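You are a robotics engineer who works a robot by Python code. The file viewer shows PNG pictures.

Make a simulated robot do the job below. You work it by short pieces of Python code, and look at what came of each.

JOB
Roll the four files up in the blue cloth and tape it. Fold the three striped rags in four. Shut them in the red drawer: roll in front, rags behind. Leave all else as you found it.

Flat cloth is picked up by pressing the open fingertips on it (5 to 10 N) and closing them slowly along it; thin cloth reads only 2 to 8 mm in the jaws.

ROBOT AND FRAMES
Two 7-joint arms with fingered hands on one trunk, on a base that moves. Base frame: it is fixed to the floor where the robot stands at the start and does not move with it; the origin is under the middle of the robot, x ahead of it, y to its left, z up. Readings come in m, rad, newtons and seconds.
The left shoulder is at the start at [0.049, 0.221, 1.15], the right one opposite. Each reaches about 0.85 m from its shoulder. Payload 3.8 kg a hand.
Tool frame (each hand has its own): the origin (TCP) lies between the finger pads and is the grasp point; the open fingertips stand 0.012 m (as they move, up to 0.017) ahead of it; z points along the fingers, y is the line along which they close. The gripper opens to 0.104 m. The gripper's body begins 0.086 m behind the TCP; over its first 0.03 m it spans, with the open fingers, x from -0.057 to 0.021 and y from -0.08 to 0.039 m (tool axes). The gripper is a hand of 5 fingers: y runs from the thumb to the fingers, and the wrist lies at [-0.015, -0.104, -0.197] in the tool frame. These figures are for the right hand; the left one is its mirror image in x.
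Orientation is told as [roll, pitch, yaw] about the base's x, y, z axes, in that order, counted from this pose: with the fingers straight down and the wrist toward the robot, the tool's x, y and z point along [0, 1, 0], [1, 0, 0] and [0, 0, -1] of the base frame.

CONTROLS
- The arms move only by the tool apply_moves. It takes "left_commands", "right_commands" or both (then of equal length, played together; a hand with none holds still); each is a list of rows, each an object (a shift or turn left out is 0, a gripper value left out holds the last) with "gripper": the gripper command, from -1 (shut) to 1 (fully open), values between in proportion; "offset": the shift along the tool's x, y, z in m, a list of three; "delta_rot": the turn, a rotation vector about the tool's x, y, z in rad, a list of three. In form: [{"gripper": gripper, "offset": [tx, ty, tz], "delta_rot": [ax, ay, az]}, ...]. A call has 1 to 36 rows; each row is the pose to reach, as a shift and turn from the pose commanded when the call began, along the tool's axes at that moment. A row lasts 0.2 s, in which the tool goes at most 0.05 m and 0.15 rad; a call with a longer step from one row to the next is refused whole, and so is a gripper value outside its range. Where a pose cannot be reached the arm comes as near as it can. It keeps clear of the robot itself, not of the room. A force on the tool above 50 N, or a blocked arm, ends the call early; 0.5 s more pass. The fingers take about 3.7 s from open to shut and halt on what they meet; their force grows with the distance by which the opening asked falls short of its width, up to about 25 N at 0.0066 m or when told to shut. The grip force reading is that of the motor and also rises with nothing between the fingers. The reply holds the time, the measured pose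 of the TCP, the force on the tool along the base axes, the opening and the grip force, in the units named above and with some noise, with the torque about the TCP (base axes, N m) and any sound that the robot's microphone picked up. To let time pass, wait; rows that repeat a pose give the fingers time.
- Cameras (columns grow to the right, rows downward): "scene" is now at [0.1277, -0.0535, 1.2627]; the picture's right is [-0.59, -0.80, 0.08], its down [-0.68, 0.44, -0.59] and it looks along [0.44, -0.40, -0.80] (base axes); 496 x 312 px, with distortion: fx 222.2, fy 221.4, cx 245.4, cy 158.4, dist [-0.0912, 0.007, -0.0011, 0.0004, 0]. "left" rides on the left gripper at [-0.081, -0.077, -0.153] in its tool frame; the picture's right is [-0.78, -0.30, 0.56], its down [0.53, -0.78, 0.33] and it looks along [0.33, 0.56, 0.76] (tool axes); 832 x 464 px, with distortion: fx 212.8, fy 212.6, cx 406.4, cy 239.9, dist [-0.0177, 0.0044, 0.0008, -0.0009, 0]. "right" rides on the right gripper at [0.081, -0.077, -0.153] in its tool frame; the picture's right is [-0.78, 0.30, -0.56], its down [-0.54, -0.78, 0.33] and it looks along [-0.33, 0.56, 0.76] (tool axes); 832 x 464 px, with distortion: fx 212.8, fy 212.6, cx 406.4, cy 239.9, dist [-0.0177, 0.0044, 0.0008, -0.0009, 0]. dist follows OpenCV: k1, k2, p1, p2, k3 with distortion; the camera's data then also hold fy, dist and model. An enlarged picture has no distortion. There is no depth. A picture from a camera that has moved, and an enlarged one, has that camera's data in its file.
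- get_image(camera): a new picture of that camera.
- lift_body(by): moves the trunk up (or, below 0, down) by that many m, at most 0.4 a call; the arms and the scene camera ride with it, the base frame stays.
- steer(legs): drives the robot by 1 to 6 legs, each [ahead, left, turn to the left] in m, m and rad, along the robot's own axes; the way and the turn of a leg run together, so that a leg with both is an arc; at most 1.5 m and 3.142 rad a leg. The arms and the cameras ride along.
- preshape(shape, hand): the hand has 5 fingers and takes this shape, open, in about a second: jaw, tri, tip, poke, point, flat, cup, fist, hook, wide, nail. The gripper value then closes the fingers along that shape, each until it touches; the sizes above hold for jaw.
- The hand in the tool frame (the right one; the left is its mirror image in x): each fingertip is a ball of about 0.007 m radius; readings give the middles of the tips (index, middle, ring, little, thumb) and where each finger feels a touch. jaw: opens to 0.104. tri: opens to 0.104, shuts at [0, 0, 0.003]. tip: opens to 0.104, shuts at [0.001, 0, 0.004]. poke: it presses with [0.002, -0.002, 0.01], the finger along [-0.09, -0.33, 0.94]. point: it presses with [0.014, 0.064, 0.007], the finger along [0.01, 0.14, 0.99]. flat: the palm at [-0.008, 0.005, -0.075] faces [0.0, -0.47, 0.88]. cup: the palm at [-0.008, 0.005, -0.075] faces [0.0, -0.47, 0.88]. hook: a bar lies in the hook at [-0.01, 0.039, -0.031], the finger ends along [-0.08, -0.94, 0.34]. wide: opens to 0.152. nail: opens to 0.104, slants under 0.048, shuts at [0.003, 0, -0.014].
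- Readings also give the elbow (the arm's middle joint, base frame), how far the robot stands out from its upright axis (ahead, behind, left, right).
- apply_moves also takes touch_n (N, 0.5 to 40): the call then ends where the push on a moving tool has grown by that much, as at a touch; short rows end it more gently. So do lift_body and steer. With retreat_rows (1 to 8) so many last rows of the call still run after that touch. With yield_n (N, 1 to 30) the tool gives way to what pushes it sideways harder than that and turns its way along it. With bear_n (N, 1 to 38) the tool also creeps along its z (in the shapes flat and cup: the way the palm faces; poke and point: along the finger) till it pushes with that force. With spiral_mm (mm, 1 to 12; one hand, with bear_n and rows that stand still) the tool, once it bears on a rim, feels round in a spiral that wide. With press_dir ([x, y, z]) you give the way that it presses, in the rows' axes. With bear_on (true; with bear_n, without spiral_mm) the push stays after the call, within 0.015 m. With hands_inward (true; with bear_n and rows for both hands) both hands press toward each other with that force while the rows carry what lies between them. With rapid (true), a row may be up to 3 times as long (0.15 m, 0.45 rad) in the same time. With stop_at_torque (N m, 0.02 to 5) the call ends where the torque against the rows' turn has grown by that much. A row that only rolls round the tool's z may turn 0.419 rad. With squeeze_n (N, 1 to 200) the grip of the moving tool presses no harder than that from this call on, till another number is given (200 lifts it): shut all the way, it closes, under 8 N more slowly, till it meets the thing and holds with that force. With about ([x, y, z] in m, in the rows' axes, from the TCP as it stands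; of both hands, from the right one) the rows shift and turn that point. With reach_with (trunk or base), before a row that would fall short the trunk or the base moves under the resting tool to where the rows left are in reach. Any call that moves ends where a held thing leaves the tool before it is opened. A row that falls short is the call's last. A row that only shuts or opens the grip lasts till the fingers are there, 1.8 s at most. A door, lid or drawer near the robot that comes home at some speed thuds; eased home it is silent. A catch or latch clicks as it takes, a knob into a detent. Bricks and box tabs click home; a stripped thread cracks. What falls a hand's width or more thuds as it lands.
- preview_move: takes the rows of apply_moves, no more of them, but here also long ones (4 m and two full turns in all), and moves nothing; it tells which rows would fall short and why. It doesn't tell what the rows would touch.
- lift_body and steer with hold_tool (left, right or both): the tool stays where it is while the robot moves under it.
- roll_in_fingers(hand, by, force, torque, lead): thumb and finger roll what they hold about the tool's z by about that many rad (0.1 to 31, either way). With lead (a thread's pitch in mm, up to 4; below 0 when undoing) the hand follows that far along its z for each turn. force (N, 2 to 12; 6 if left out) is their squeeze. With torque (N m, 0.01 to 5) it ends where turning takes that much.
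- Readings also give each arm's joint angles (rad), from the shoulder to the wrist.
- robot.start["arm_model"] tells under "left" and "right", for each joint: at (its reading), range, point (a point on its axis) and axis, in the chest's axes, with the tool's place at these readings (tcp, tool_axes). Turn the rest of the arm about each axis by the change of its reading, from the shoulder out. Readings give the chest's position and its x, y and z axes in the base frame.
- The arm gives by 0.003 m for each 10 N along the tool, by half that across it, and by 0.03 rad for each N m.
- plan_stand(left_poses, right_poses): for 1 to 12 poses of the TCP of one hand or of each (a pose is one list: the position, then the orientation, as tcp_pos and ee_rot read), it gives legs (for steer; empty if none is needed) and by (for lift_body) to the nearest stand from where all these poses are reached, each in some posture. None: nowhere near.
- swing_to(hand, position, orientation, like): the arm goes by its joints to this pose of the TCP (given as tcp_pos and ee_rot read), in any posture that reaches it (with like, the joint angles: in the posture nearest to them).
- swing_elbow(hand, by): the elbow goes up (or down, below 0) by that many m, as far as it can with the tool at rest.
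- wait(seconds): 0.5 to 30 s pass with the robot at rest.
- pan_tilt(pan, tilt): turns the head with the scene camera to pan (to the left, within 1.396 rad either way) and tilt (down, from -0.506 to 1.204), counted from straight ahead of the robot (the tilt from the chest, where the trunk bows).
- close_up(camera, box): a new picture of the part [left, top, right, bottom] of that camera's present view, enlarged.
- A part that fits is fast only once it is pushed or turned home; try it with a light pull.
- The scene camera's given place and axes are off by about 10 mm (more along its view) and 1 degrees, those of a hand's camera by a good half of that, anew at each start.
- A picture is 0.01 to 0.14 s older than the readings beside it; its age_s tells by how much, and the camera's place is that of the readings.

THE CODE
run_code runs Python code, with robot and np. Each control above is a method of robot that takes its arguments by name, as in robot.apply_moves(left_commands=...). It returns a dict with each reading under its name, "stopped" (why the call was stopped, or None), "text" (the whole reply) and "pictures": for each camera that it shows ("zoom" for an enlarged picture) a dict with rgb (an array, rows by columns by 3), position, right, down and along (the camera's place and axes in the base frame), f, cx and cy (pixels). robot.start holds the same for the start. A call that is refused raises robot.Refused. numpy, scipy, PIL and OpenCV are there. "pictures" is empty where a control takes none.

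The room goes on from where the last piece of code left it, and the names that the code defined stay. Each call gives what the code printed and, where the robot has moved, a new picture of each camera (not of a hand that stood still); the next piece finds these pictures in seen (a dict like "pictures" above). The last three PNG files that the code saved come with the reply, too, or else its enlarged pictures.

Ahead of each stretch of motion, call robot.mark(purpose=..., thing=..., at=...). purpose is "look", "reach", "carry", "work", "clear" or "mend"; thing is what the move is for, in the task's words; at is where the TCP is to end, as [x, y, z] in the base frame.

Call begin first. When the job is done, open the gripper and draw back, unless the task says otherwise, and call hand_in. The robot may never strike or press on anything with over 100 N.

Request:
begin()

```text
The code runs in /workdir/runs/start0.
time_s: 0.0
left_tcp_pos: [0.5563, -0.0574, 0.9217]
left_ee_rot: [0.005, 0.005, -0.007]
left_contact_force: [0.0, 0.0, 0.0]
left_ft_torque: [0.0, 0.0, 0.0]
left_opening: 0.1037
left_grasp_force: 0.0
left_shape: jaw
left_fingertips: [[-0.0059, 0.0578, 0.0034], [0.0119, 0.0591, 0.0047], [0.0286, 0.0611, 0.0004], [0.0435, 0.0566, -0.0185], [0.0007, -0.0588, 0.0014]]
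left_joint angles: [1.161, 0.124, -1.028, 1.56, 0.389, -1.656, 1.011]
left_elbow: [0.3069, 0.232, 1.011]
right_tcp_pos: [0.2953, -0.4428, 0.9078]
right_ee_rot: [-0.004, 0.0, -0.003]
right_contact_force: [0.0, 0.0, 0.0]
right_ft_torque: [0.0, 0.0, 0.0]
right_opening: 0.1037
right_grasp_force: 0.0
right_shape: jaw
right_fingertips: [[0.0058, 0.0588, 0.0029], [-0.0105, 0.0589, 0.0041], [-0.0285, 0.0593, 0.0012], [-0.0428, 0.0571, -0.0192], [-0.0004, -0.0585, 0.0015]]
right_joint angles: [0.457, 2.519, -1.11, 2.412, 0.897, 0.051, 1.044]
right_elbow: [-0.0081, -0.413, 1.3651]
trunk travel left (down, up): [-0.228, 0.228]
robot x, y, heading: [-0.0026, -0.0004, -0.003]
stands out: [0.64, 0.32, 0.3, 0.51]
chest position: [0.01, -0.0002, 1.1555]
chest axes: [[0.9905, 0.0, -0.1374], [0.0, 1.0, 0.0001], [0.1374, -0.0001, 0.9905]]
head pan, tilt: [-0.639, 0.827]
at 0 s; pictures: scene, right, left
```

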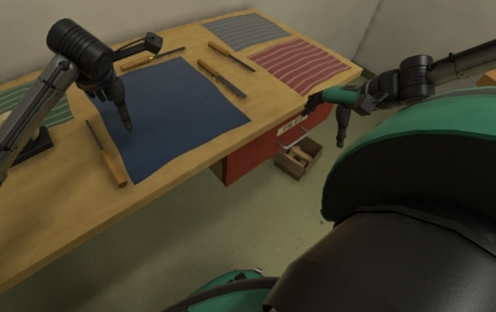

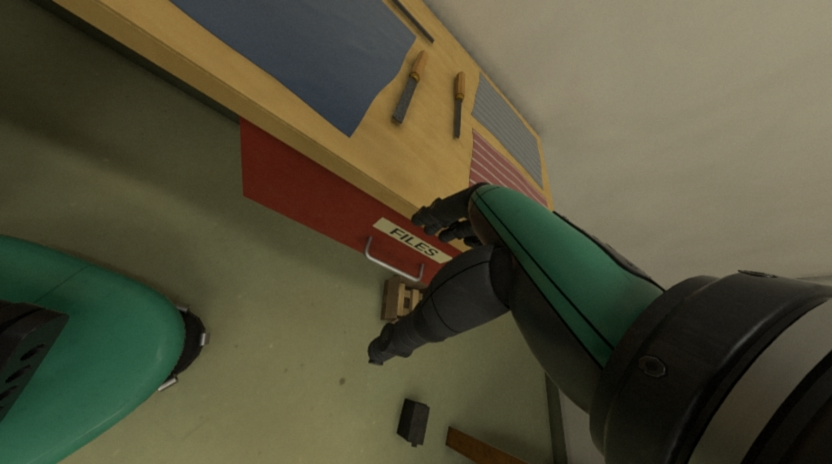

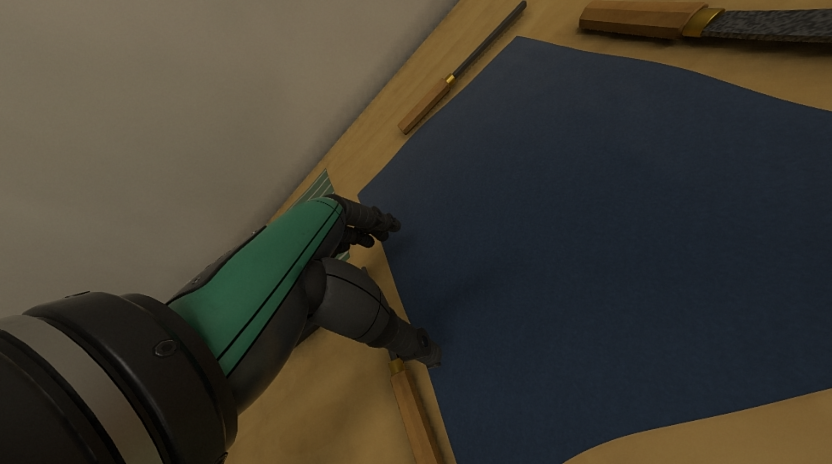

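```python
import numpy as np, json
from PIL import Image
print({k:(v if k not in('pictures','text') else None) for k,v in robot.start.items()})
for k,p in robot.start['pictures'].items():
    print(k,{a:(b if a!='rgb' else b.shape) for a,b in p.items()})
print([m for m in dir(robot) if not m.startswith('_')])
r=robot.close_up(camera='scene',box=[0,0,248,200])
r=robot.close_up(camera='scene',box=[160,0,400,200])
print(r['text'])
```

```text
{'stopped': None, 'text': None, 'time_s': 0.0, 'left_tcp_pos': [0.5563, -0.0574, 0.9217], 'left_ee_rot': [0.005, 0.005, -0.007], 'left_contact_force': [0.0, 0.0, 0.0], 'left_ft_torque': [0.0, 0.0, 0.0], 'left_opening': 0.1037, 'left_grasp_force': 0.0, 'left_shape': 'jaw', 'left_fingertips': [[-0.0059, 0.0578, 0.0034], [0.0119, 0.0591, 0.0047], [0.0286, 0.0611, 0.0004], [0.0435, 0.0566, -0.0185], [0.0007, -0.0588, 0.0014]], 'left_joint angles': [1.161, 0.124, -1.028, 1.56, 0.389, -1.656, 1.011], 'left_elbow': [0.3069, 0.232, 1.011], 'right_tcp_pos': [0.2953, -0.4428, 0.9078], 'right_ee_rot': [-0.004, 0.0, -0.003], 'right_contact_force': [0.0, 0.0, 0.0], 'right_ft_torque': [0.0, 0.0, 0.0], 'right_opening': 0.1037, 'right_grasp_force': 0.0, 'right_shape': 'jaw', 'right_fingertips': [[0.0058, 0.0588, 0.0029], [-0.0105, 0.0589, 0.0041], [-0.0285, 0.0593, 0.0012], [-0.0428, 0.0571, -0.0192], [-0.0004, -0.0585, 0.0015]], 'right_joint angles': [0.457, 2.519, -1.11, 2.412, 0.897, 0.051, 1.044], 'right_elbow': [-0.0081, -0.413, 1.3651], 'trunk travel left (down, up)': [-0.228, 0.228], 'robot x, y, heading': [-0.0026, -0.0004, -0.003], 'stands out': [0.64, 0.32, 0.3, 0.51], 'chest position': [0.01, -0.0002, 1.1555], 'chest axes': [[0.9905, 0.0, -0.1374], [0.0, 1.0, 0.0001], [0.1374, -0.0001, 0.9905]], 'head pan, tilt': [-0.639, 0.827], 'pictures':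 None, 'arm_model': {'left': {'at': [1.16064, 0.12305, -1.02887, 1.5598, 0.38921, -1.65562, 1.01089], 'range': [[-1.15192, 2.96706], [-0.40143, 2.56563], [-2.56563, 2.56563], [0.03491, 2.51327], [-2.86234, 2.86234], [-2.00713, 2.00713], [-3.00197, 3.00197]], 'point': [[0.0397, 0.1522, 0.0002], [0.0397, 0.2212, 0.0002], [0.1195, 0.232, -0.0345], [0.3145, 0.2319, -0.1026], [0.3741, 0.1467, -0.0696], [0.4437, -0.0426, 0.0256], [0.4823, -0.0425, -0.0136]], 'axis': [[0.0, -1.0, 0.0001], [0.3986, 0.0001, 0.9171], [-0.9102, -0.1227, 0.3956], [-0.2834, -0.512, -0.8109], [-0.3121, 0.8488, -0.4268], [-0.6063, -0.5239, -0.5983], [-0.7023, -0.0002, 0.7118]], 'slides': [False, False, False, False, False, False, False], 'tcp': [0.5732, -0.0572, -0.1562], 'tool_axes': [[0.0059, 1.0, 0.0061], [0.9912, -0.0067, 0.1325], [0.1325, 0.0053, -0.9912]]}, 'right': {'at': [0.45658, 2.51799, -1.1102, 2.41274, 0.89675, 0.05096, 1.04441], 'range': [[-1.15192, 2.96706], [-0.40143, 2.56563], [-2.56563, 2.56563], [0.03491, 2.51327], [-2.86234, 2.86234], [-2.00713, 2.00713], [-3.00197, 3.00197]], 'point': [[0.0397, -0.152, 0.0002], [0.0397, -0.221, 0.0003], [0.0084, -0.2721, 0.0641], [-0.0462, -0.413, 0.2049], [0.0327, -0.4457, 0.1371], [0.1858, -0.4566, -0.0247], [0.2246, -0.4568, -0.0637]], 'axis': [[0.0, -1.0, 0.0001], [-0.8975, 0.0, -0.4411], [-0.3581, -0.5838, 0.7286], [0.6895, 0.3609, 0.628], [0.6865, -0.0489, -0.7255], [0.6109, -0.5024, 0.6119], [0.7057, -0.0048, -0.7085]], 'slides': [False, False, False, False, False, False, False], 'tcp': [0.3163, -0.4426, -0.2058], 'tool_axes': [[0.0035, 1.0, -0.0033], [0.9905, -0.003, 0.1372], [0.1372, -0.0038, -0.9905]]}}}
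scene {'position': array([ 0.1277, -0.0535,  1.2627]), 'right': array([-0.5905, -0.8029,  0.0818]), 'down': array([-0.6787,  0.4392, -0.5886]), 'along': array([ 0.4367, -0.4031, -0.8043]), 'f': 222.2, 'cx': 245.4, 'cy': 158.4, 'fy': 221.4, 'dist': array([-0.0912,  0.007 , -0.0011,  0.0004,  0.    ]), 'model': 'radial', 'age_s': 0.044, 'rgb': (312, 496, 3)}
right {'position': array([ 0.2188, -0.3607,  1.0603]), 'right': array([ 0.2946, -0.7754,  0.5586]), 'down': array([-0.7788, -0.5335, -0.3298]), 'along': array([ 0.5538, -0.338 , -0.7609]), 'f': 212.8, 'cx': 406.4, 'cy': 239.9, 'fy': 212.6, 'dist': array([-0.0177,  0.0044,  0.0008, -0.0009,  0.    ]), 'model': 'radial', 'age_s': 0.04, 'rgb': (464, 832, 3)}
left {'position': array([ 0.48  , -0.1389,  1.0741]), 'right': array([-0.3046, -0.7706, -0.5598]), 'down': array([-0.775 ,  0.5422, -0.3247]), 'along': array([ 0.5537,  0.335 , -0.7624]), 'f': 212.8, 'cx': 406.4, 'cy': 239.9, 'fy': 212.6, 'dist': array([-0.0177,  0.0044,  0.0008, -0.0009,  0.    ]), 'model': 'radial', 'age_s': 0.049, 'rgb': (464, 832, 3)}
['Refused', 'start']
1.42 times; it has an f, cx and cy of its own
at 0 s; pictures: 002_zoom.png, 003_zoom.png
```

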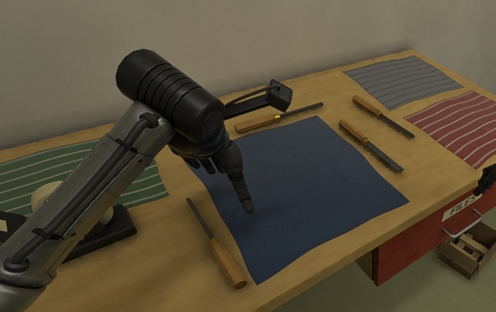

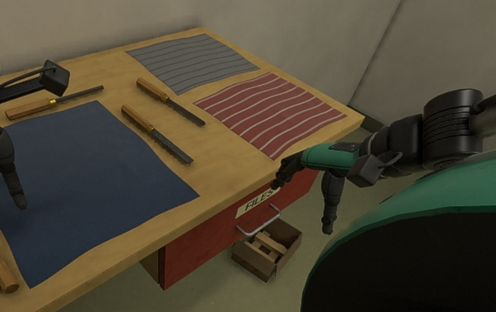

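```python
import cv2
from scipy.spatial.transform import Rotation as Rot
np.set_printoptions(precision=4,suppress=True,linewidth=160)
def Kof(p): return np.array([[p['f'],0,p['cx']],[0,p.get('fy',p['f']),p['cy']],[0,0,1.]])
def Dof(p):
    d=p.get('dist',None)
    return np.zeros(5) if d is None else np.array(d,float)
def Rof(p): return np.array([p['right'],p['down'],p['along']],float).T
def ray(p,u,v):
    x=cv2.undistortPointsIter(np.array([[[u,v]]],float),Kof(p),Dof(p),None,None,(3,50,1e-9))[0,0]
    d=Rof(p)@np.array([x[0],x[1],1.]); return np.array(p['position'],float),d/np.linalg.norm(d)
def onz(p,u,v,z):
    o,d=ray(p,u,v); return o+d*(z-o[2])/d[2]
def onplane(p,u,v,ax,val):
    o,d=ray(p,u,v); return o+d*(val-o[ax])/d[ax]
def proj(p,X):
    X=np.atleast_2d(np.array(X,float)); c=(X-np.array(p['position']))@Rof(p)
    uv,_=cv2.projectPoints(c.reshape(-1,1,3),np.zeros(3),np.zeros(3),Kof(p),Dof(p)); return uv.reshape(-1,2)
def tri(*obs):
    A=np.zeros((3,3));b=np.zeros(3);rs=[]
    for p,u,v in obs:
        o,d=ray(p,u,v);M=np.eye(3)-np.outer(d,d);A+=M;b+=M@o;rs.append((o,M))
    X=np.linalg.solve(A,b); return X,[round(float(np.linalg.norm(M@(X-o))),4) for o,M in rs]
def save(p,name,s=2,box=None,gain=1.0):
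    im=p['rgb'] if isinstance(p,dict) else p
    if box: im=im[box[1]:box[3],box[0]:box[2]]
    im=np.clip(im.astype(float)*gain,0,255).astype(np.uint8)
    Image.fromarray(cv2.resize(im,None,fx=s,fy=s,interpolation=cv2.INTER_CUBIC)).save(name)
def ortho(p,z,xr,yr,res=0.001,grid=0.05,gain=1.3):
    # top view: up = +x, left = +y
    xs=np.arange(xr[1],xr[0],-res); ys=np.arange(yr[1],yr[0],-res)
    X,Y=np.meshgrid(xs,ys,indexing='ij')
    P=np.stack([X.ravel(),Y.ravel(),np.full(X.size,z)],1)
    c=(P-np.array(p['position']))@Rof(p)
    ok=c[:,2]>0.01
    x=c[:,0]/np.maximum(c[:,2],0.01);y=c[:,1]/np.maximum(c[:,2],0.01);r2=x*x+y*y
    k=Dof(p);f=1+k[0]*r2+k[1]*r2*r2+k[4]*r2**3
    xd=x*f+2*k[2]*x*y+k[3]*(r2+2*x*x);yd=y*f+k[2]*(r2+2*y*y)+2*k[3]*x*y
    K=Kof(p);u=xd*K[0,0]+K[0,2];v=yd*K[1,1]+K[1,2]
    u[~ok]=-10; u[r2>6]=-10
    im=cv2.remap(np.ascontiguousarray(p['rgb']),u.reshape(X.shape).astype(np.float32),v.reshape(X.shape).astype(np.float32),cv2.INTER_CUBIC)
    im=np.clip(im.astype(float)*gain,0,255).astype(np.uint8)
    if grid: im=drawgrid(im,xr,yr,res,grid)
    return im
def drawgrid(im,xr,yr,res,grid):
    ov=im.copy()
    for gx in np.arange(np.ceil(xr[0]/grid)*grid,xr[1],grid):
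        r=int(round((xr[1]-gx)/res)); cv2.line(ov,(0,r),(im.shape[1],r),(255,255,255),1)
    for gy in np.arange(np.ceil(yr[0]/grid)*grid,yr[1],grid):
        c=int(round((yr[1]-gy)/res)); cv2.line(ov,(c,0),(c,im.shape[0]),(255,255,255),1)
    im=cv2.addWeighted(ov,0.22,im,0.78,0)
    for gx in np.arange(np.ceil(xr[0]/grid)*grid,xr[1],grid):
        r=int(round((xr[1]-gx)/res)); cv2.putText(im,'%.2f'%gx,(2,r-2),cv2.FONT_HERSHEY_SIMPLEX,0.38,(255,255,0),1,cv2.LINE_AA)
    for gy in np.arange(np.ceil(yr[0]/grid)*grid,yr[1],grid):
        c=int(round((yr[1]-gy)/res)); cv2.putText(im,'%.2f'%gy,(c+2,12),cv2.FONT_HERSHEY_SIMPLEX,0.38,(0,255,255),1,cv2.LINE_AA)
    return im
def sv(im,name): Image.fromarray(im).save(name)
S0=robot.start['pictures']
# triangulate table points
print(tri((S0['scene'],251,121),(S0['right'],349,137)))
print(tri((S0['scene'],181,56),(S0['right'],417,37),(S0['left'],517,36)))
print(tri((S0['scene'],185,48),(S0['right'],433,41),(S0['left'],525,3)))
robot.mark(purpose='look',thing='bench, tape and green rag',at=[0.5563,-0.0574,0.9217])
r=robot.pan_tilt(pan=0.35,tilt=0.75)
print(r['text'])
```

```text
(array([ 0.4246, -0.3282,  0.8768]), [0.0017, 0.0017])
(array([ 0.7752, -0.3025,  0.8844]), [0.0083, 0.0024, 0.0081])
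(array([ 0.8013, -0.3308,  0.8931]), [0.008, 0.0025, 0.0074])
time_s: 1.7
left_tcp_pos: [0.5563, -0.0574, 0.9217]
left_ee_rot: [0.005, 0.005, -0.007]
left_contact_force: [0.0, 0.0, 0.0]
left_ft_torque: [0.0, -0.01, 0.0]
left_opening: 0.1037
left_grasp_force: 0.1
left_shape: jaw
left_fingertips: [[-0.0059, 0.0578, 0.0034], [0.0119, 0.0591, 0.0047], [0.0286, 0.0611, 0.0004], [0.0435, 0.0566, -0.0185], [0.0007, -0.0588, 0.0014]]
left_joint angles: [1.161, 0.124, -1.028, 1.56, 0.389, -1.656, 1.011]
left_elbow: [0.3069, 0.232, 1.011]
right_tcp_pos: [0.2952, -0.4428, 0.9078]
right_ee_rot: [-0.004, 0.0, -0.003]
right_contact_force: [0.1, 0.0, 0.0]
right_ft_torque: [0.0, 0.01, -0.01]
right_opening: 0.1037
right_grasp_force: 0.1
right_shape: jaw
right_fingertips: [[0.0058, 0.0588, 0.0029], [-0.0105, 0.0589, 0.0041], [-0.0285, 0.0593, 0.0012], [-0.0428, 0.0571, -0.0192], [-0.0004, -0.0585, 0.0015]]
right_joint angles: [0.457, 2.519, -1.11, 2.412, 0.897, 0.051, 1.044]
right_elbow: [-0.0081, -0.413, 1.3651]
trunk travel left (down, up): [-0.228, 0.228]
robot x, y, heading: [-0.0026, -0.0004, -0.003]
stands out: [0.64, 0.32, 0.3, 0.51]
chest position: [0.01, -0.0002, 1.1555]
chest axes: [[0.9905, 0.0, -0.1373], [0.0, 1.0, 0.0001], [0.1373, -0.0001, 0.9905]]
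head pan, tilt: [0.351, 0.75]
at 2 s; pictures: scene
```

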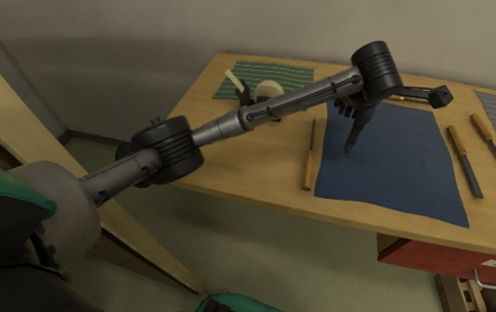

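```python
S1=seen['scene']
print(S1['position'],S1['along'])
r=robot.close_up(camera='scene',box=[205,50,305,120]); Z1=r['pictures']['zoom']; save(Z1,'a.png',2,gain=1.4)
sv(ortho(S1,0.875,(0.3,1.05),(-0.55,0.65),res=0.0012),'b.png')
sv(ortho(S0['scene'],0.875,(0.3,1.05),(-1.05,0.25),res=0.0012),'c.png')
```

```text
[0.1448 0.0322 1.2675] [ 0.586   0.2519 -0.7702]
at 2 s; pictures: a.png, b.png, c.png
```

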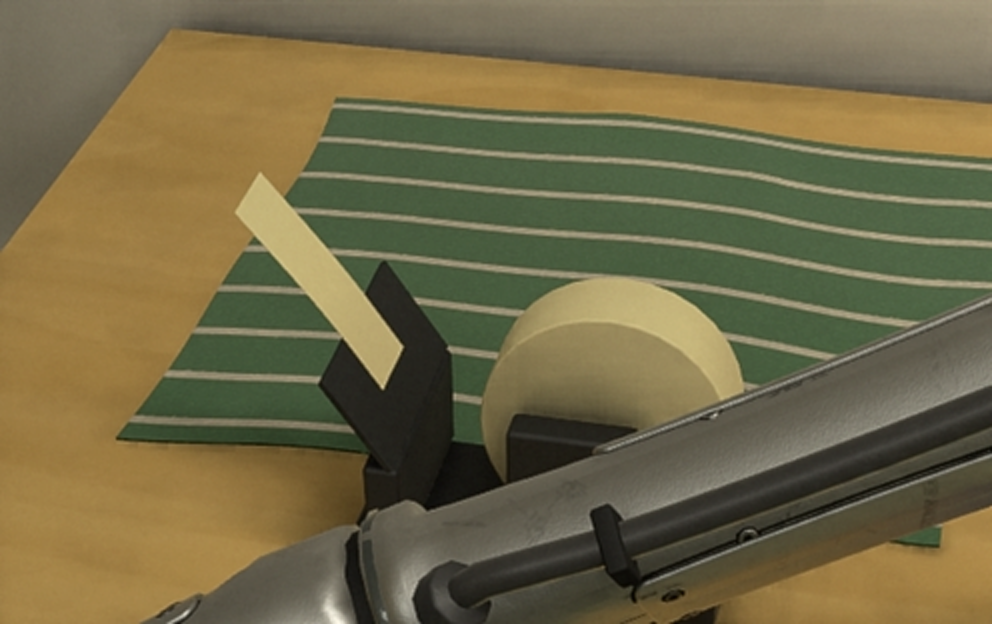

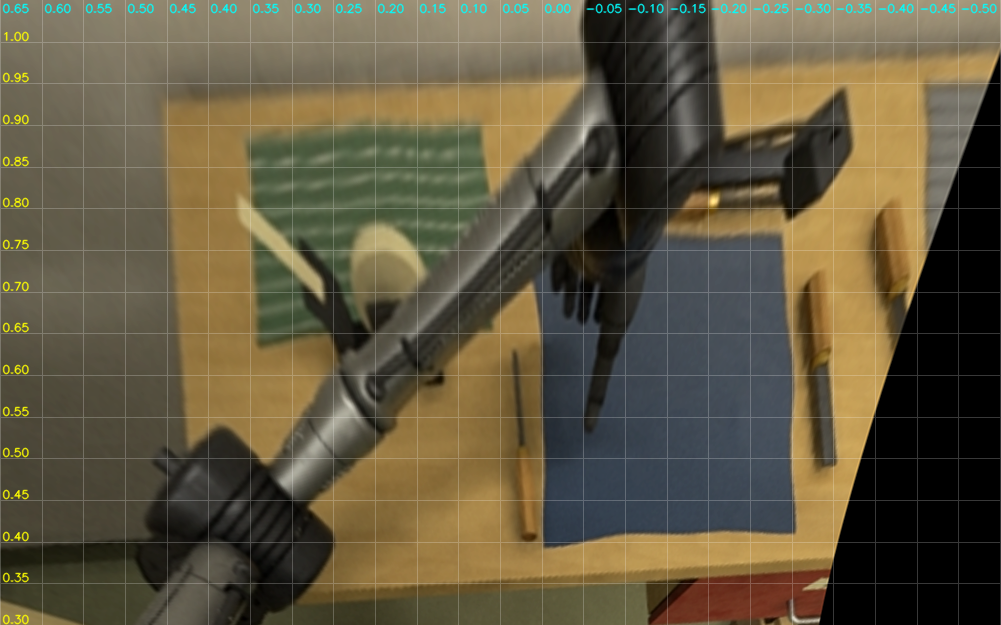

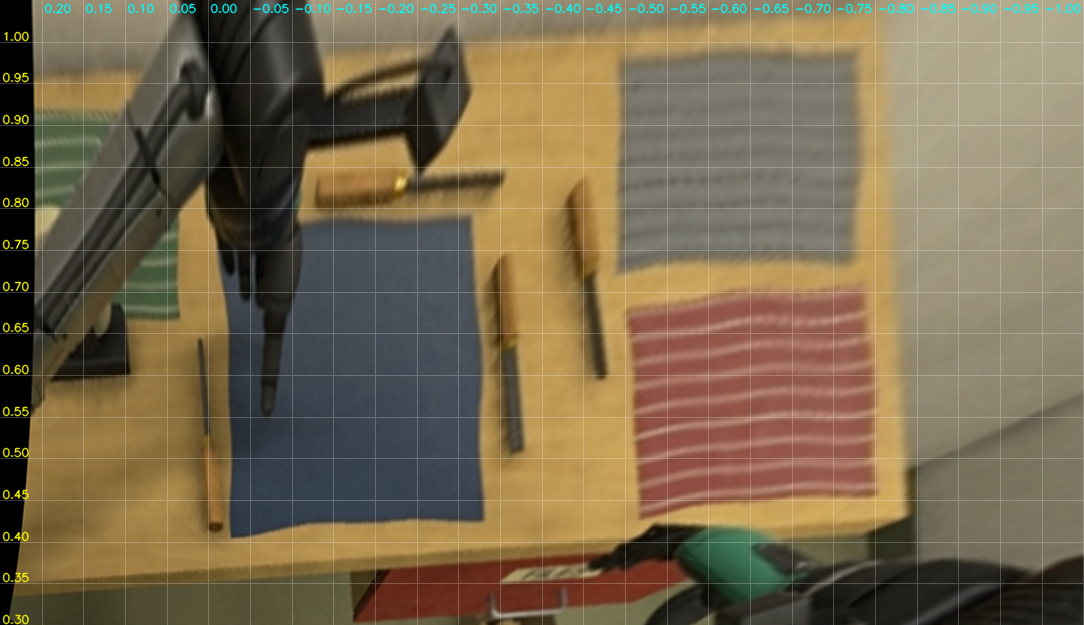

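```python
def zoom(cam,box):
    r=robot.close_up(camera=cam,box=[int(b) for b in box]); return r['pictures']['zoom']
def pic(cam): return robot.get_image(camera=cam)['pictures'][cam]
L0=pic('left');R0=pic('right')
sv(ortho(L0,0.875,(0.3,1.05),(-0.75,0.25),res=0.001),'a.png')
sv(ortho(R0,0.875,(0.3,1.05),(-0.95,0.05),res=0.001),'b.png')
Z=zoom('right',[220,100,520,330]); save(Z,'c.png',1.5,gain=1.4); ZR0=Z
print(Z['rgb'].shape,Z['f'])
```

```text
(461, 832, 3) 420.3
at 2 s; pictures: a.png, b.png, c.png
```

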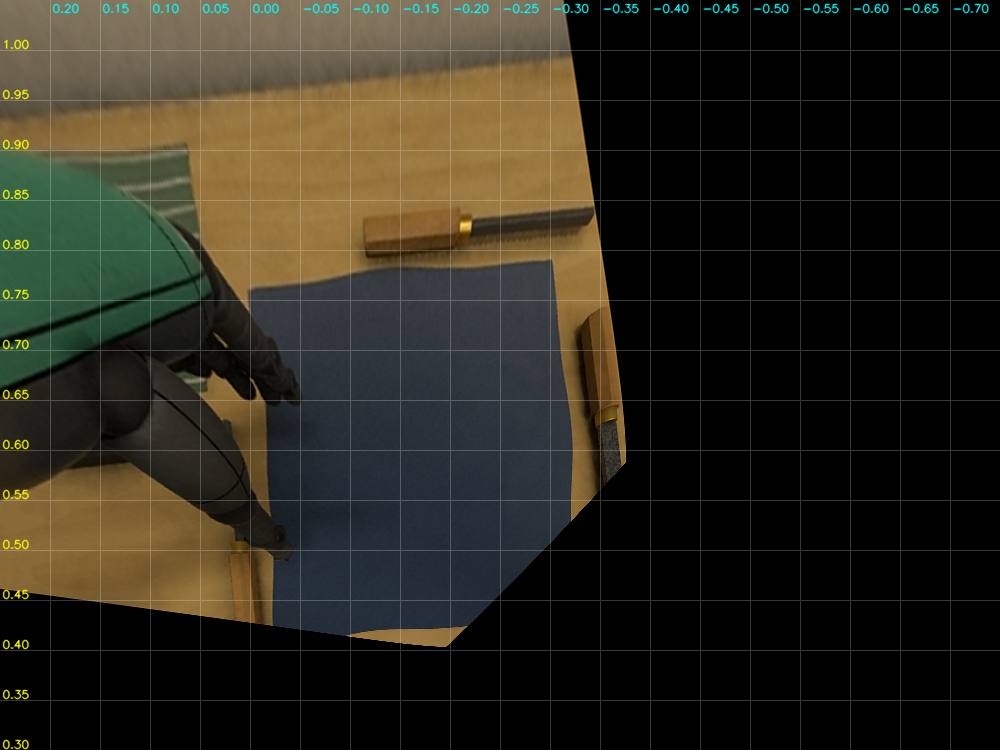

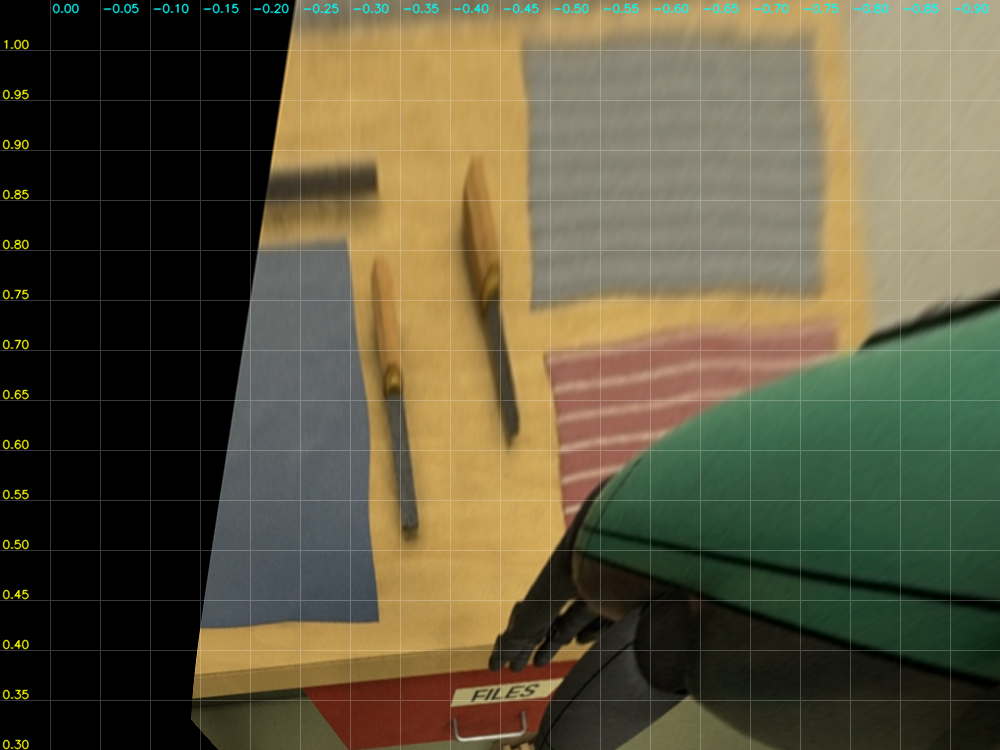

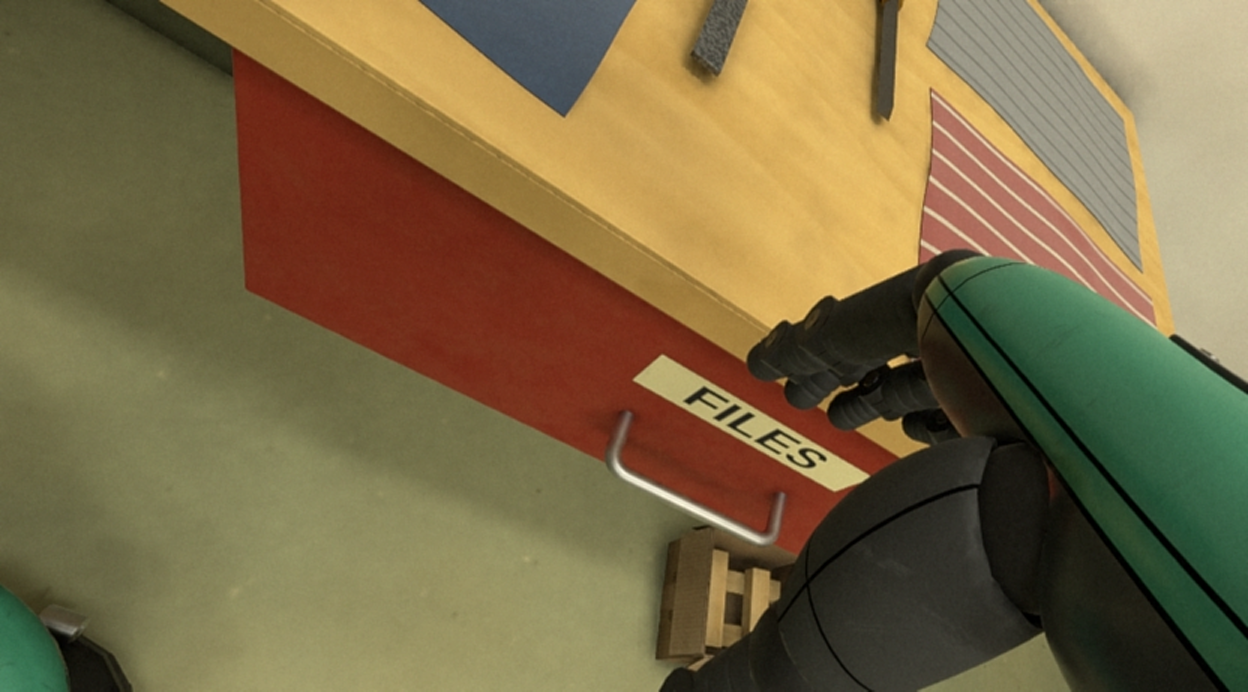

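```python
R0m=np.array([[0,1,0],[1,0,0],[0,0,-1.]]).T
def Rt(rpy): return Rot.from_euler('xyz',rpy).as_matrix()@R0m
def rpy_of(R): return Rot.from_matrix(R@R0m.T).as_euler('xyz')
ST=dict(robot.start)
def tips(st,h): return np.array(st[h+'_tcp_pos'])+np.array(st[h+'_fingertips'])@Rt(st[h+'_ee_rot']).T
def overlay(p,pts,s=2,rad=0.007,gain=1.5,col=(255,0,0)):
    im=np.clip(p['rgb'].astype(float)*gain,0,255).astype(np.uint8); im=cv2.resize(im,None,fx=s,fy=s,interpolation=cv2.INTER_CUBIC)
    for X in np.atleast_2d(pts):
        u,v=proj(p,X)[0]; d=(X-p['position'])@p['along']
        if d>0: cv2.circle(im,(int(((u+0.5)*s-0.5)*16),int(((v+0.5)*s-0.5)*16)),int(max(1,rad*p['f']/d*s)*16),col,1,cv2.LINE_AA,4)
    return im
ZLf=zoom('left',[330,190,480,380]); sv(overlay(ZLf,tips(ST,'left'),1.5,gain=2.5),'a.png')
ZRf=zoom('right',[330,190,480,380]); sv(overlay(ZRf,tips(ST,'right'),1.5,gain=2),'b.png')
sv(overlay(S0['scene'],np.vstack([tips(ST,'right'),tips(ST,'left')]),3),'c.png')
```

```text
at 2 s; pictures: a.png, b.png, c.png
```

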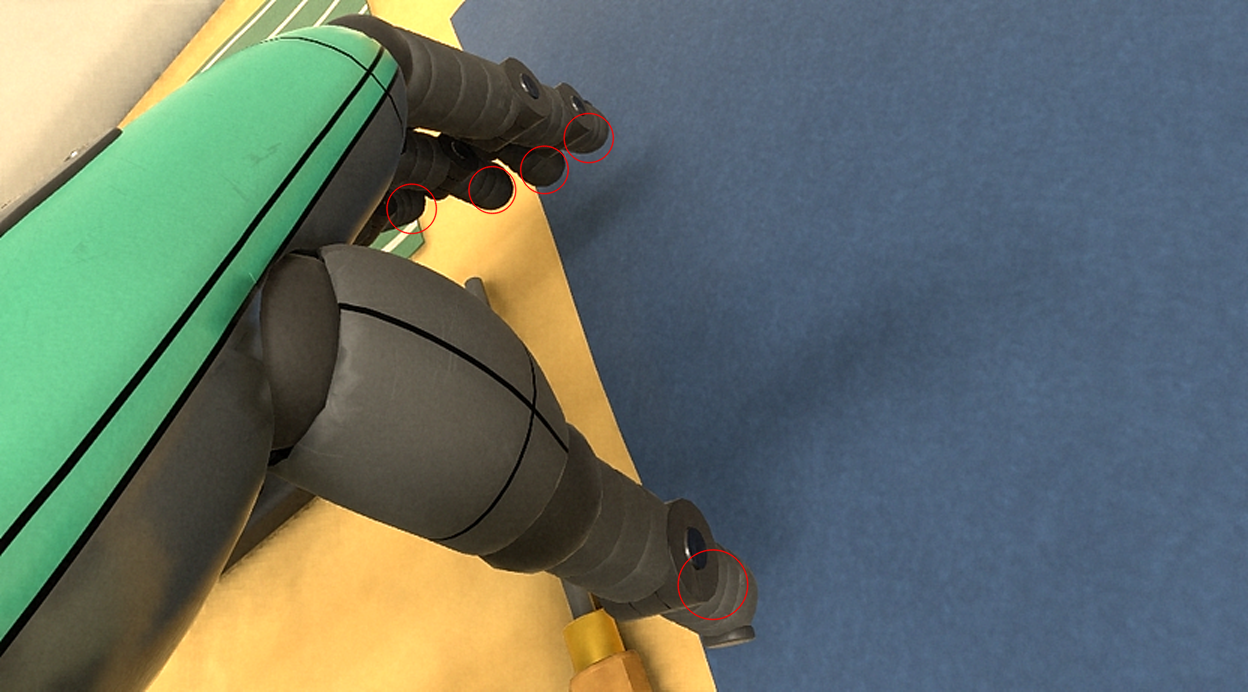

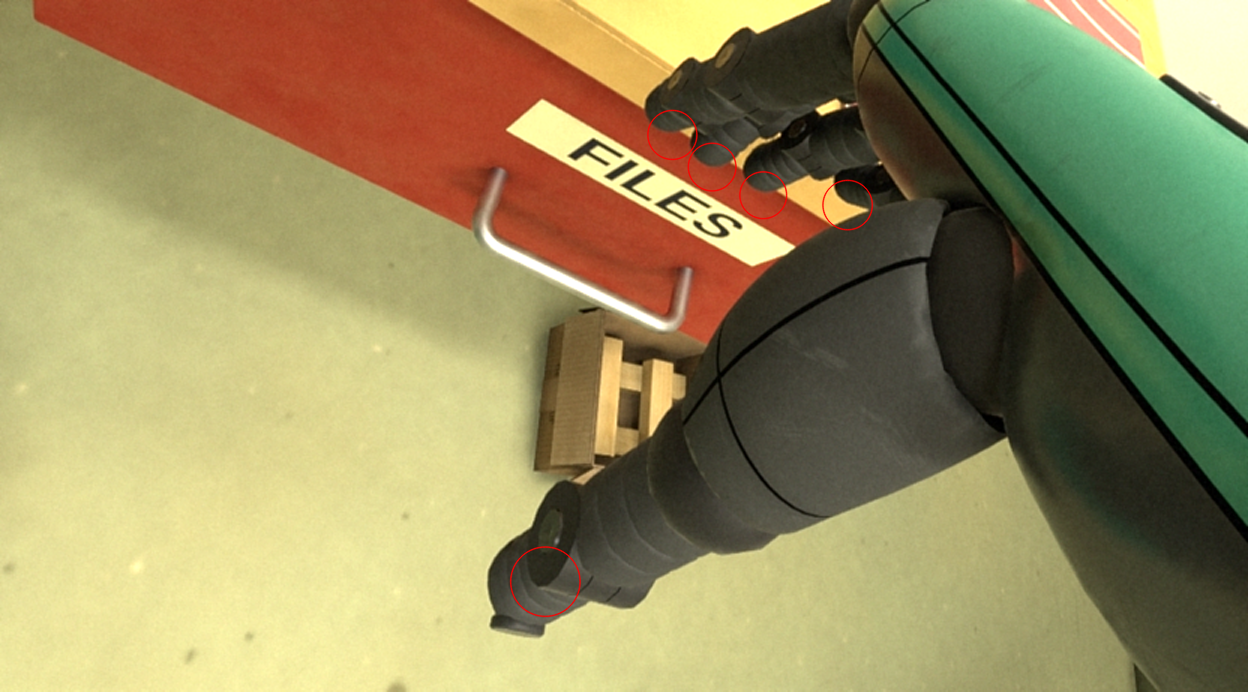

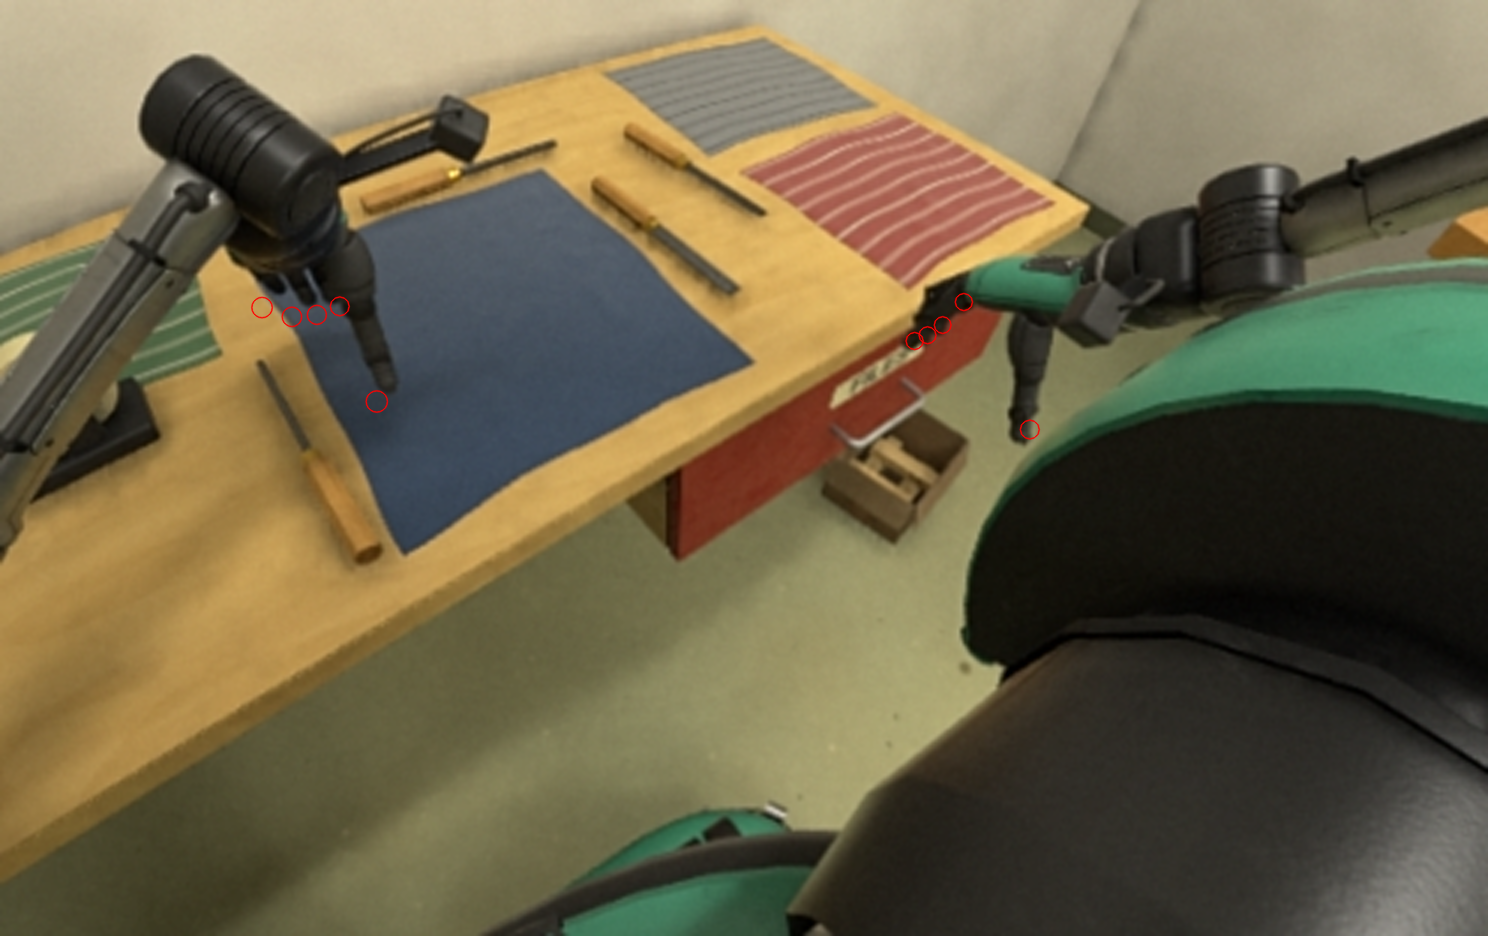

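```python
def crops(p,pts,half=12,s=8,gain=1.6,cols=5):
    tiles=[]
    for name,(u,v) in pts.items():
        M=np.array([[1/s,0,u-half+0.5/s],[0,1/s,v-half+0.5/s]])
        t=cv2.warpAffine(np.ascontiguousarray(p['rgb']),M,(2*half*s,2*half*s),flags=cv2.INTER_CUBIC|cv2.WARP_INVERSE_MAP)
        t=np.clip(t.astype(float)*gain,0,255).astype(np.uint8); c=half*s
        for a in (-1,1):
            cv2.line(t,(c+a*6,c),(c+a*20,c),(255,0,255),1); cv2.line(t,(c,c+a*6),(c,c+a*20),(255,0,255),1)
        cv2.putText(t,'%s %.1f,%.1f'%(name,u,v),(2,12),cv2.FONT_HERSHEY_SIMPLEX,0.42,(255,255,255),1,cv2.LINE_AA)
        tiles.append(t)
    while len(tiles)%cols: tiles.append(np.zeros_like(tiles[0]))
    return np.vstack([np.hstack(tiles[i:i+cols]) for i in range(0,len(tiles),cols)])
def subpix(p,pts,w=4):
    g=cv2.cvtColor(np.ascontiguousarray(p['rgb']),cv2.COLOR_RGB2LAB)[:,:,2].astype(np.float32)
    out={}
    for k,(u,v) in pts.items():
        c=np.array([[[u,v]]],np.float32); cv2.cornerSubPix(g,c,(w,w),(-1,-1),(3,40,0.001)); out[k]=tuple(float(x) for x in c[0,0])
    return out
oS0={'bNL':(134.5,184.5),'bNR':(251,120.5),'bFR':(180.5,56),'rNL':(302,96),'rNR':(351,67.5),'rFR':(298.5,37),'rFL':(247,57.5),'yNL':(236.5,51.5),'yNR':(292.5,34.5),'yFR':(255,12.5),'yFL':(201.5,23.5),'gNR':(73.5,117.5),'dBL':(226,186.5)}
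oS1={'bNL':(314,196),'bNR':(469.5,228),'bFR':(433,111),'gNL':(211,98.5),'gFL':(236.5,60.5),'gFR':(314,68.5),'yFL':(473.5,90.5),'dBL':(378,261)}
oR0={'bNR':(349,137),'bFR':(417,37),'rFL':(472,128),'yNL':(471,116),'yFL':(480,72),'yFR':(537,138),'yNR':(543,190),'dBL':(243,196)}
oL0={'bFR':(517,36),'bFL':(357,195),'gFR':(326,169)}
oS0=subpix(S0['scene'],oS0,3);oS1=subpix(S1,oS1,3);oR0=subpix(R0,oR0);oL0=subpix(L0,oL0)
sv(crops(S0['scene'],oS0),'a.png');sv(crops(S1,oS1),'b.png');sv(np.vstack([crops(R0,oR0),crops(L0,oL0)]),'c.png')
```

```text
at 2 s; pictures: a.png, b.png, c.png
```

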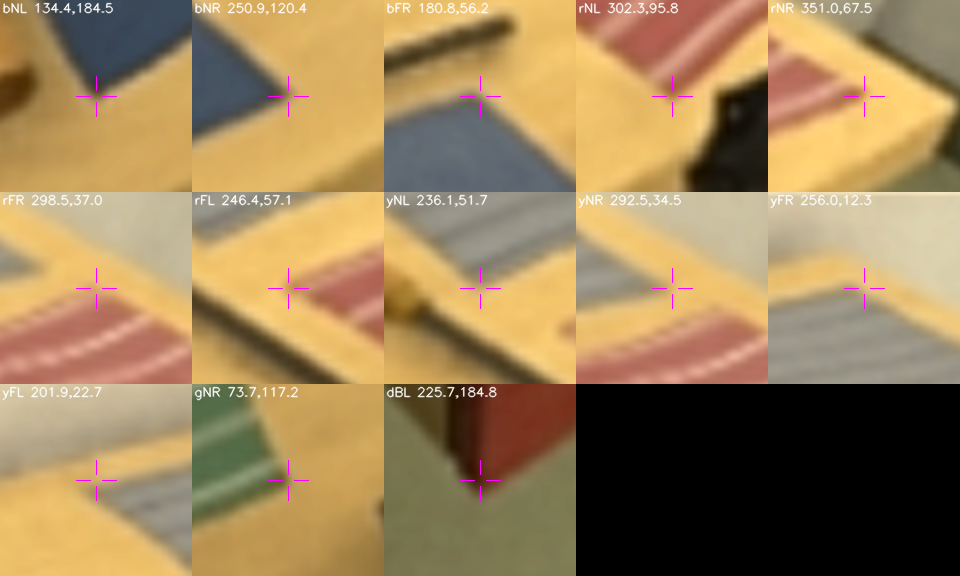

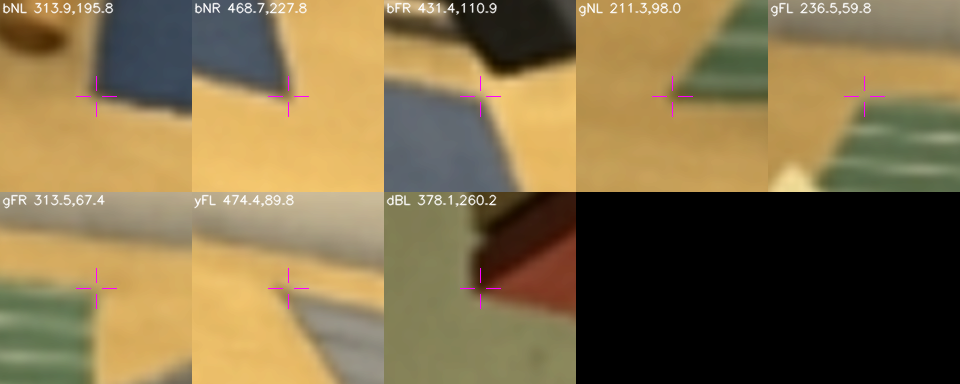

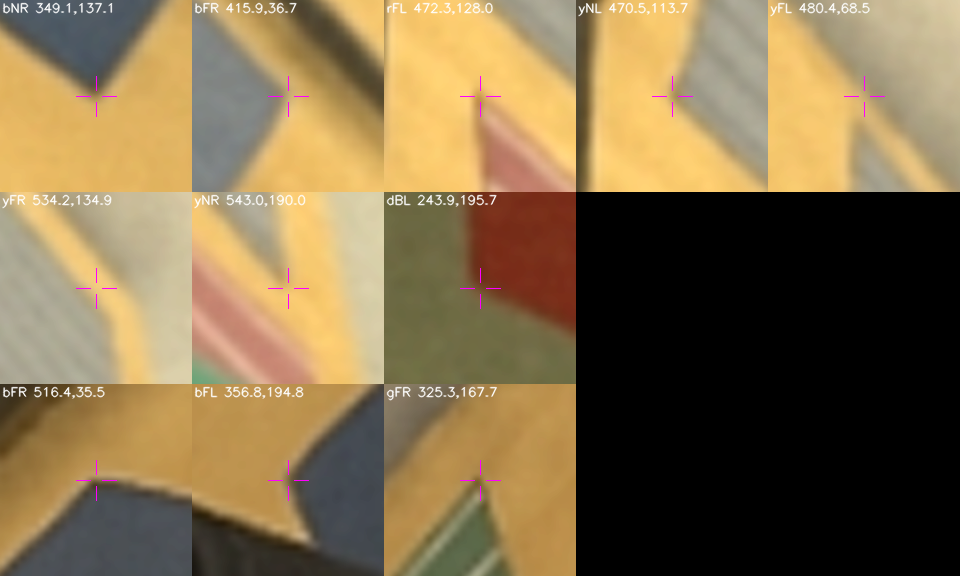

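```python
from scipy.optimize import least_squares
oS0.update(dBL=(226,186.6),yFR=(255.3,12.3),yFL=(201.2,23.0))
oS1.update(dBL=(378.1,261.3),yFL=(473.5,89.7),bNR=(469.2,228.2))
oR0.update(yFL=(479.3,70.8),yFR=(536.3,138.8),yNR=(542.6,188.5),dBL=(242.8,195.7))
def corr(p,c):
    q=dict(p);R=Rof(p)
    q['position']=np.array(p['position'])+R@c[3:]
    R2=R@Rot.from_rotvec(c[:3]).as_matrix(); q['right'],q['down'],q['along']=R2.T
    return q
def zcorr(z,p,c):
    # zoom picture z taken with the same pose as full picture p
    R=Rof(p);q=dict(z);q['position']=np.array(z['position'])+R@c[3:]
    W=R@Rot.from_rotvec(c[:3]).as_matrix()@R.T
    q['right'],q['down'],q['along']=(W@Rof(z)).T; return q
f15=lambda u,v:((u+.5)/1.5-.5,(v+.5)/1.5-.5)
f3=lambda u,v:((u+.5)/3-.5,(v+.5)/3-.5)
tl=tips(ST,'left');tr=tips(ST,'right')
KN=[('left',ZLf,L0,tl[0],f15(587,131),3),('left',ZLf,L0,tl[1],f15(542,164),3),('left',ZLf,L0,tl[2],f15(491,187),3),('left',ZLf,L0,tl[3],f15(404,203),4),('left',ZLf,L0,tl[4],f15(721,590),6),
('right',ZRf,R0,tr[0],f15(668,109),3),('right',ZRf,R0,tr[1],f15(713,143),3),('right',ZRf,R0,tr[2],f15(766,169),3),('right',ZRf,R0,tr[3],f15(855,185),4),('right',ZRf,R0,tr[4],f15(525,580),6),
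('scene',S0['scene'],S0['scene'],tl[4],f3(386,383),2),('scene',S0['scene'],S0['scene'],tr[4],f3(1019,428),2),('scene',S0['scene'],S0['scene'],tl[2],f3(306,297),2),('scene',S1,S1,tl[4],(348,148),2)]
VIEWS=[('scene',S0['scene'],oS0),('scene',S1,oS1),('right',R0,oR0),('left',L0,oL0)]
def bundle(VIEWS,KN,zt=None,free=('dBL',),verbose=True):
    names=sorted({k for _,_,o in VIEWS for k in o}); cams=['scene','left','right']
    X0=[]
    for n in names:
        ob=[(p,*o[n]) for _,p,o in VIEWS if n in o]
        X0.append(tri(*ob)[0] if (n in free or n.startswith('_')) else onz(*ob[0],0.875))
    nv=len(VIEWS)
    x0=np.r_[np.zeros(18),0.875,np.zeros(6*nv),np.ravel(X0)]
    def res(x):
        C={c:x[6*i:6*i+6] for i,c in enumerate(cams)};z=x[18];V=x[19:19+6*nv].reshape(-1,6);X=x[19+6*nv:].reshape(-1,3);r=[]
        for (c,p,o),dv in zip(VIEWS,V):
            q=corr(corr(p,C[c]),dv);ks=list(o)
            r+=list(((proj(q,X[[names.index(k) for k in ks]])-np.array([o[k] for k in ks]))/0.6).ravel())
            r+=list(dv/(np.array([.004]*3+[.002]*3) if c!='scene' else np.array([.002]*3+[.001]*3)))
        for c,z_,p,P,uv,s in KN: r+=list((proj(zcorr(z_,p,C[c]),P)[0]-uv)/s)
        for n,P in zip(names,X):
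            if not(n in free or n.startswith('_')): r.append((P[2]-z)/0.0007)
        r+=list(C['scene']/[.015,.015,.015,.008,.008,.012]);r+=list(C['left']/[.008,.008,.008,.004,.004,.006]);r+=list(C['right']/[.008,.008,.008,.004,.004,.006])
        if zt is not None: r.append((z-zt)/0.002)
        return np.array(r)
    s=least_squares(res,x0,loss='soft_l1',f_scale=2);x=s.x
    C={c:x[6*i:6*i+6] for i,c in enumerate(cams)};P=dict(zip(names,x[19+6*nv:].reshape(-1,3)))
    if verbose:
        print('cost',s.cost,'z',x[18],'max',np.abs(s.fun).max());print(C)
        for n in names: print(n,P[n])
    return C,x[18],P
CAL,ZT,PT=bundle(VIEWS,KN)
```

```text
cost 14.929184523484093 z 0.8592089322649957 max 1.946113488650066
{'scene': array([-0.0077, -0.0153, -0.0292,  0.0121,  0.0035, -0.0146]), 'left': array([-0.0013, -0.0018, -0.0007,  0.0001,  0.001 ,  0.0047]), 'right': array([-0.0074,  0.0028, -0.0001,  0.0007,  0.0049,  0.0112])}
bFL [0.7789 0.0157 0.8592]
bFR [ 0.8121 -0.3072  0.859 ]
bNL [ 0.4013 -0.0172  0.8592]
bNR [ 0.432  -0.337   0.8593]
dBL [ 0.3908 -0.2386  0.6517]
gFL [0.9007 0.3763 0.8592]
gFR [0.9353 0.0818 0.8592]
gNL [0.6417 0.3523 0.8592]
gNR [0.6762 0.057  0.8592]
rFL [ 0.7003 -0.5066  0.8592]
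rFR [ 0.7409 -0.8003  0.8592]
rNL [ 0.4424 -0.5357  0.8592]
rNR [ 0.4792 -0.8281  0.8592]
yFL [ 1.0121 -0.4849  0.8594]
yFR [ 1.0236 -0.7808  0.8592]
yNL [ 0.7466 -0.4928  0.8592]
yNR [ 0.7682 -0.7907  0.8592]
at 2 s; pictures: none, as the robot has not moved
```

```python
def cp(p,cam): return corr(p,CAL[cam])
def cpic(cam): return cp(pic(cam),cam)
def czoom(cam,box):
    p=pic(cam); return zcorr(zoom(cam,box),p,CAL[cam])
zh=ZT+0.012
ZS=czoom('scene',[280,80,496,240])
ZR=czoom('right',[370,10,500,150])
ZL=czoom('left',[380,0,832,150])
a=ortho(ZS,zh,(0.35,0.9),(-0.5,0.1),res=0.0008); b=ortho(cp(S0['scene'],'scene'),zh,(0.35,0.9),(-0.5,0.1),res=0.0008)
sv(np.hstack([a,b]),'a.png')
a=ortho(cp(L0,'left'),zh,(0.35,0.9),(-0.5,0.1),res=0.0008); b=ortho(ZR,zh,(0.35,0.9),(-0.5,0.1),res=0.0008)
sv(np.hstack([a,b]),'b.png')
ZL2=czoom('left',[570,0,832,70]); save(ZL2,'c.png',1.5,gain=1.6)
```

```text
at 2 s; pictures: a.png, b.png, c.png
```

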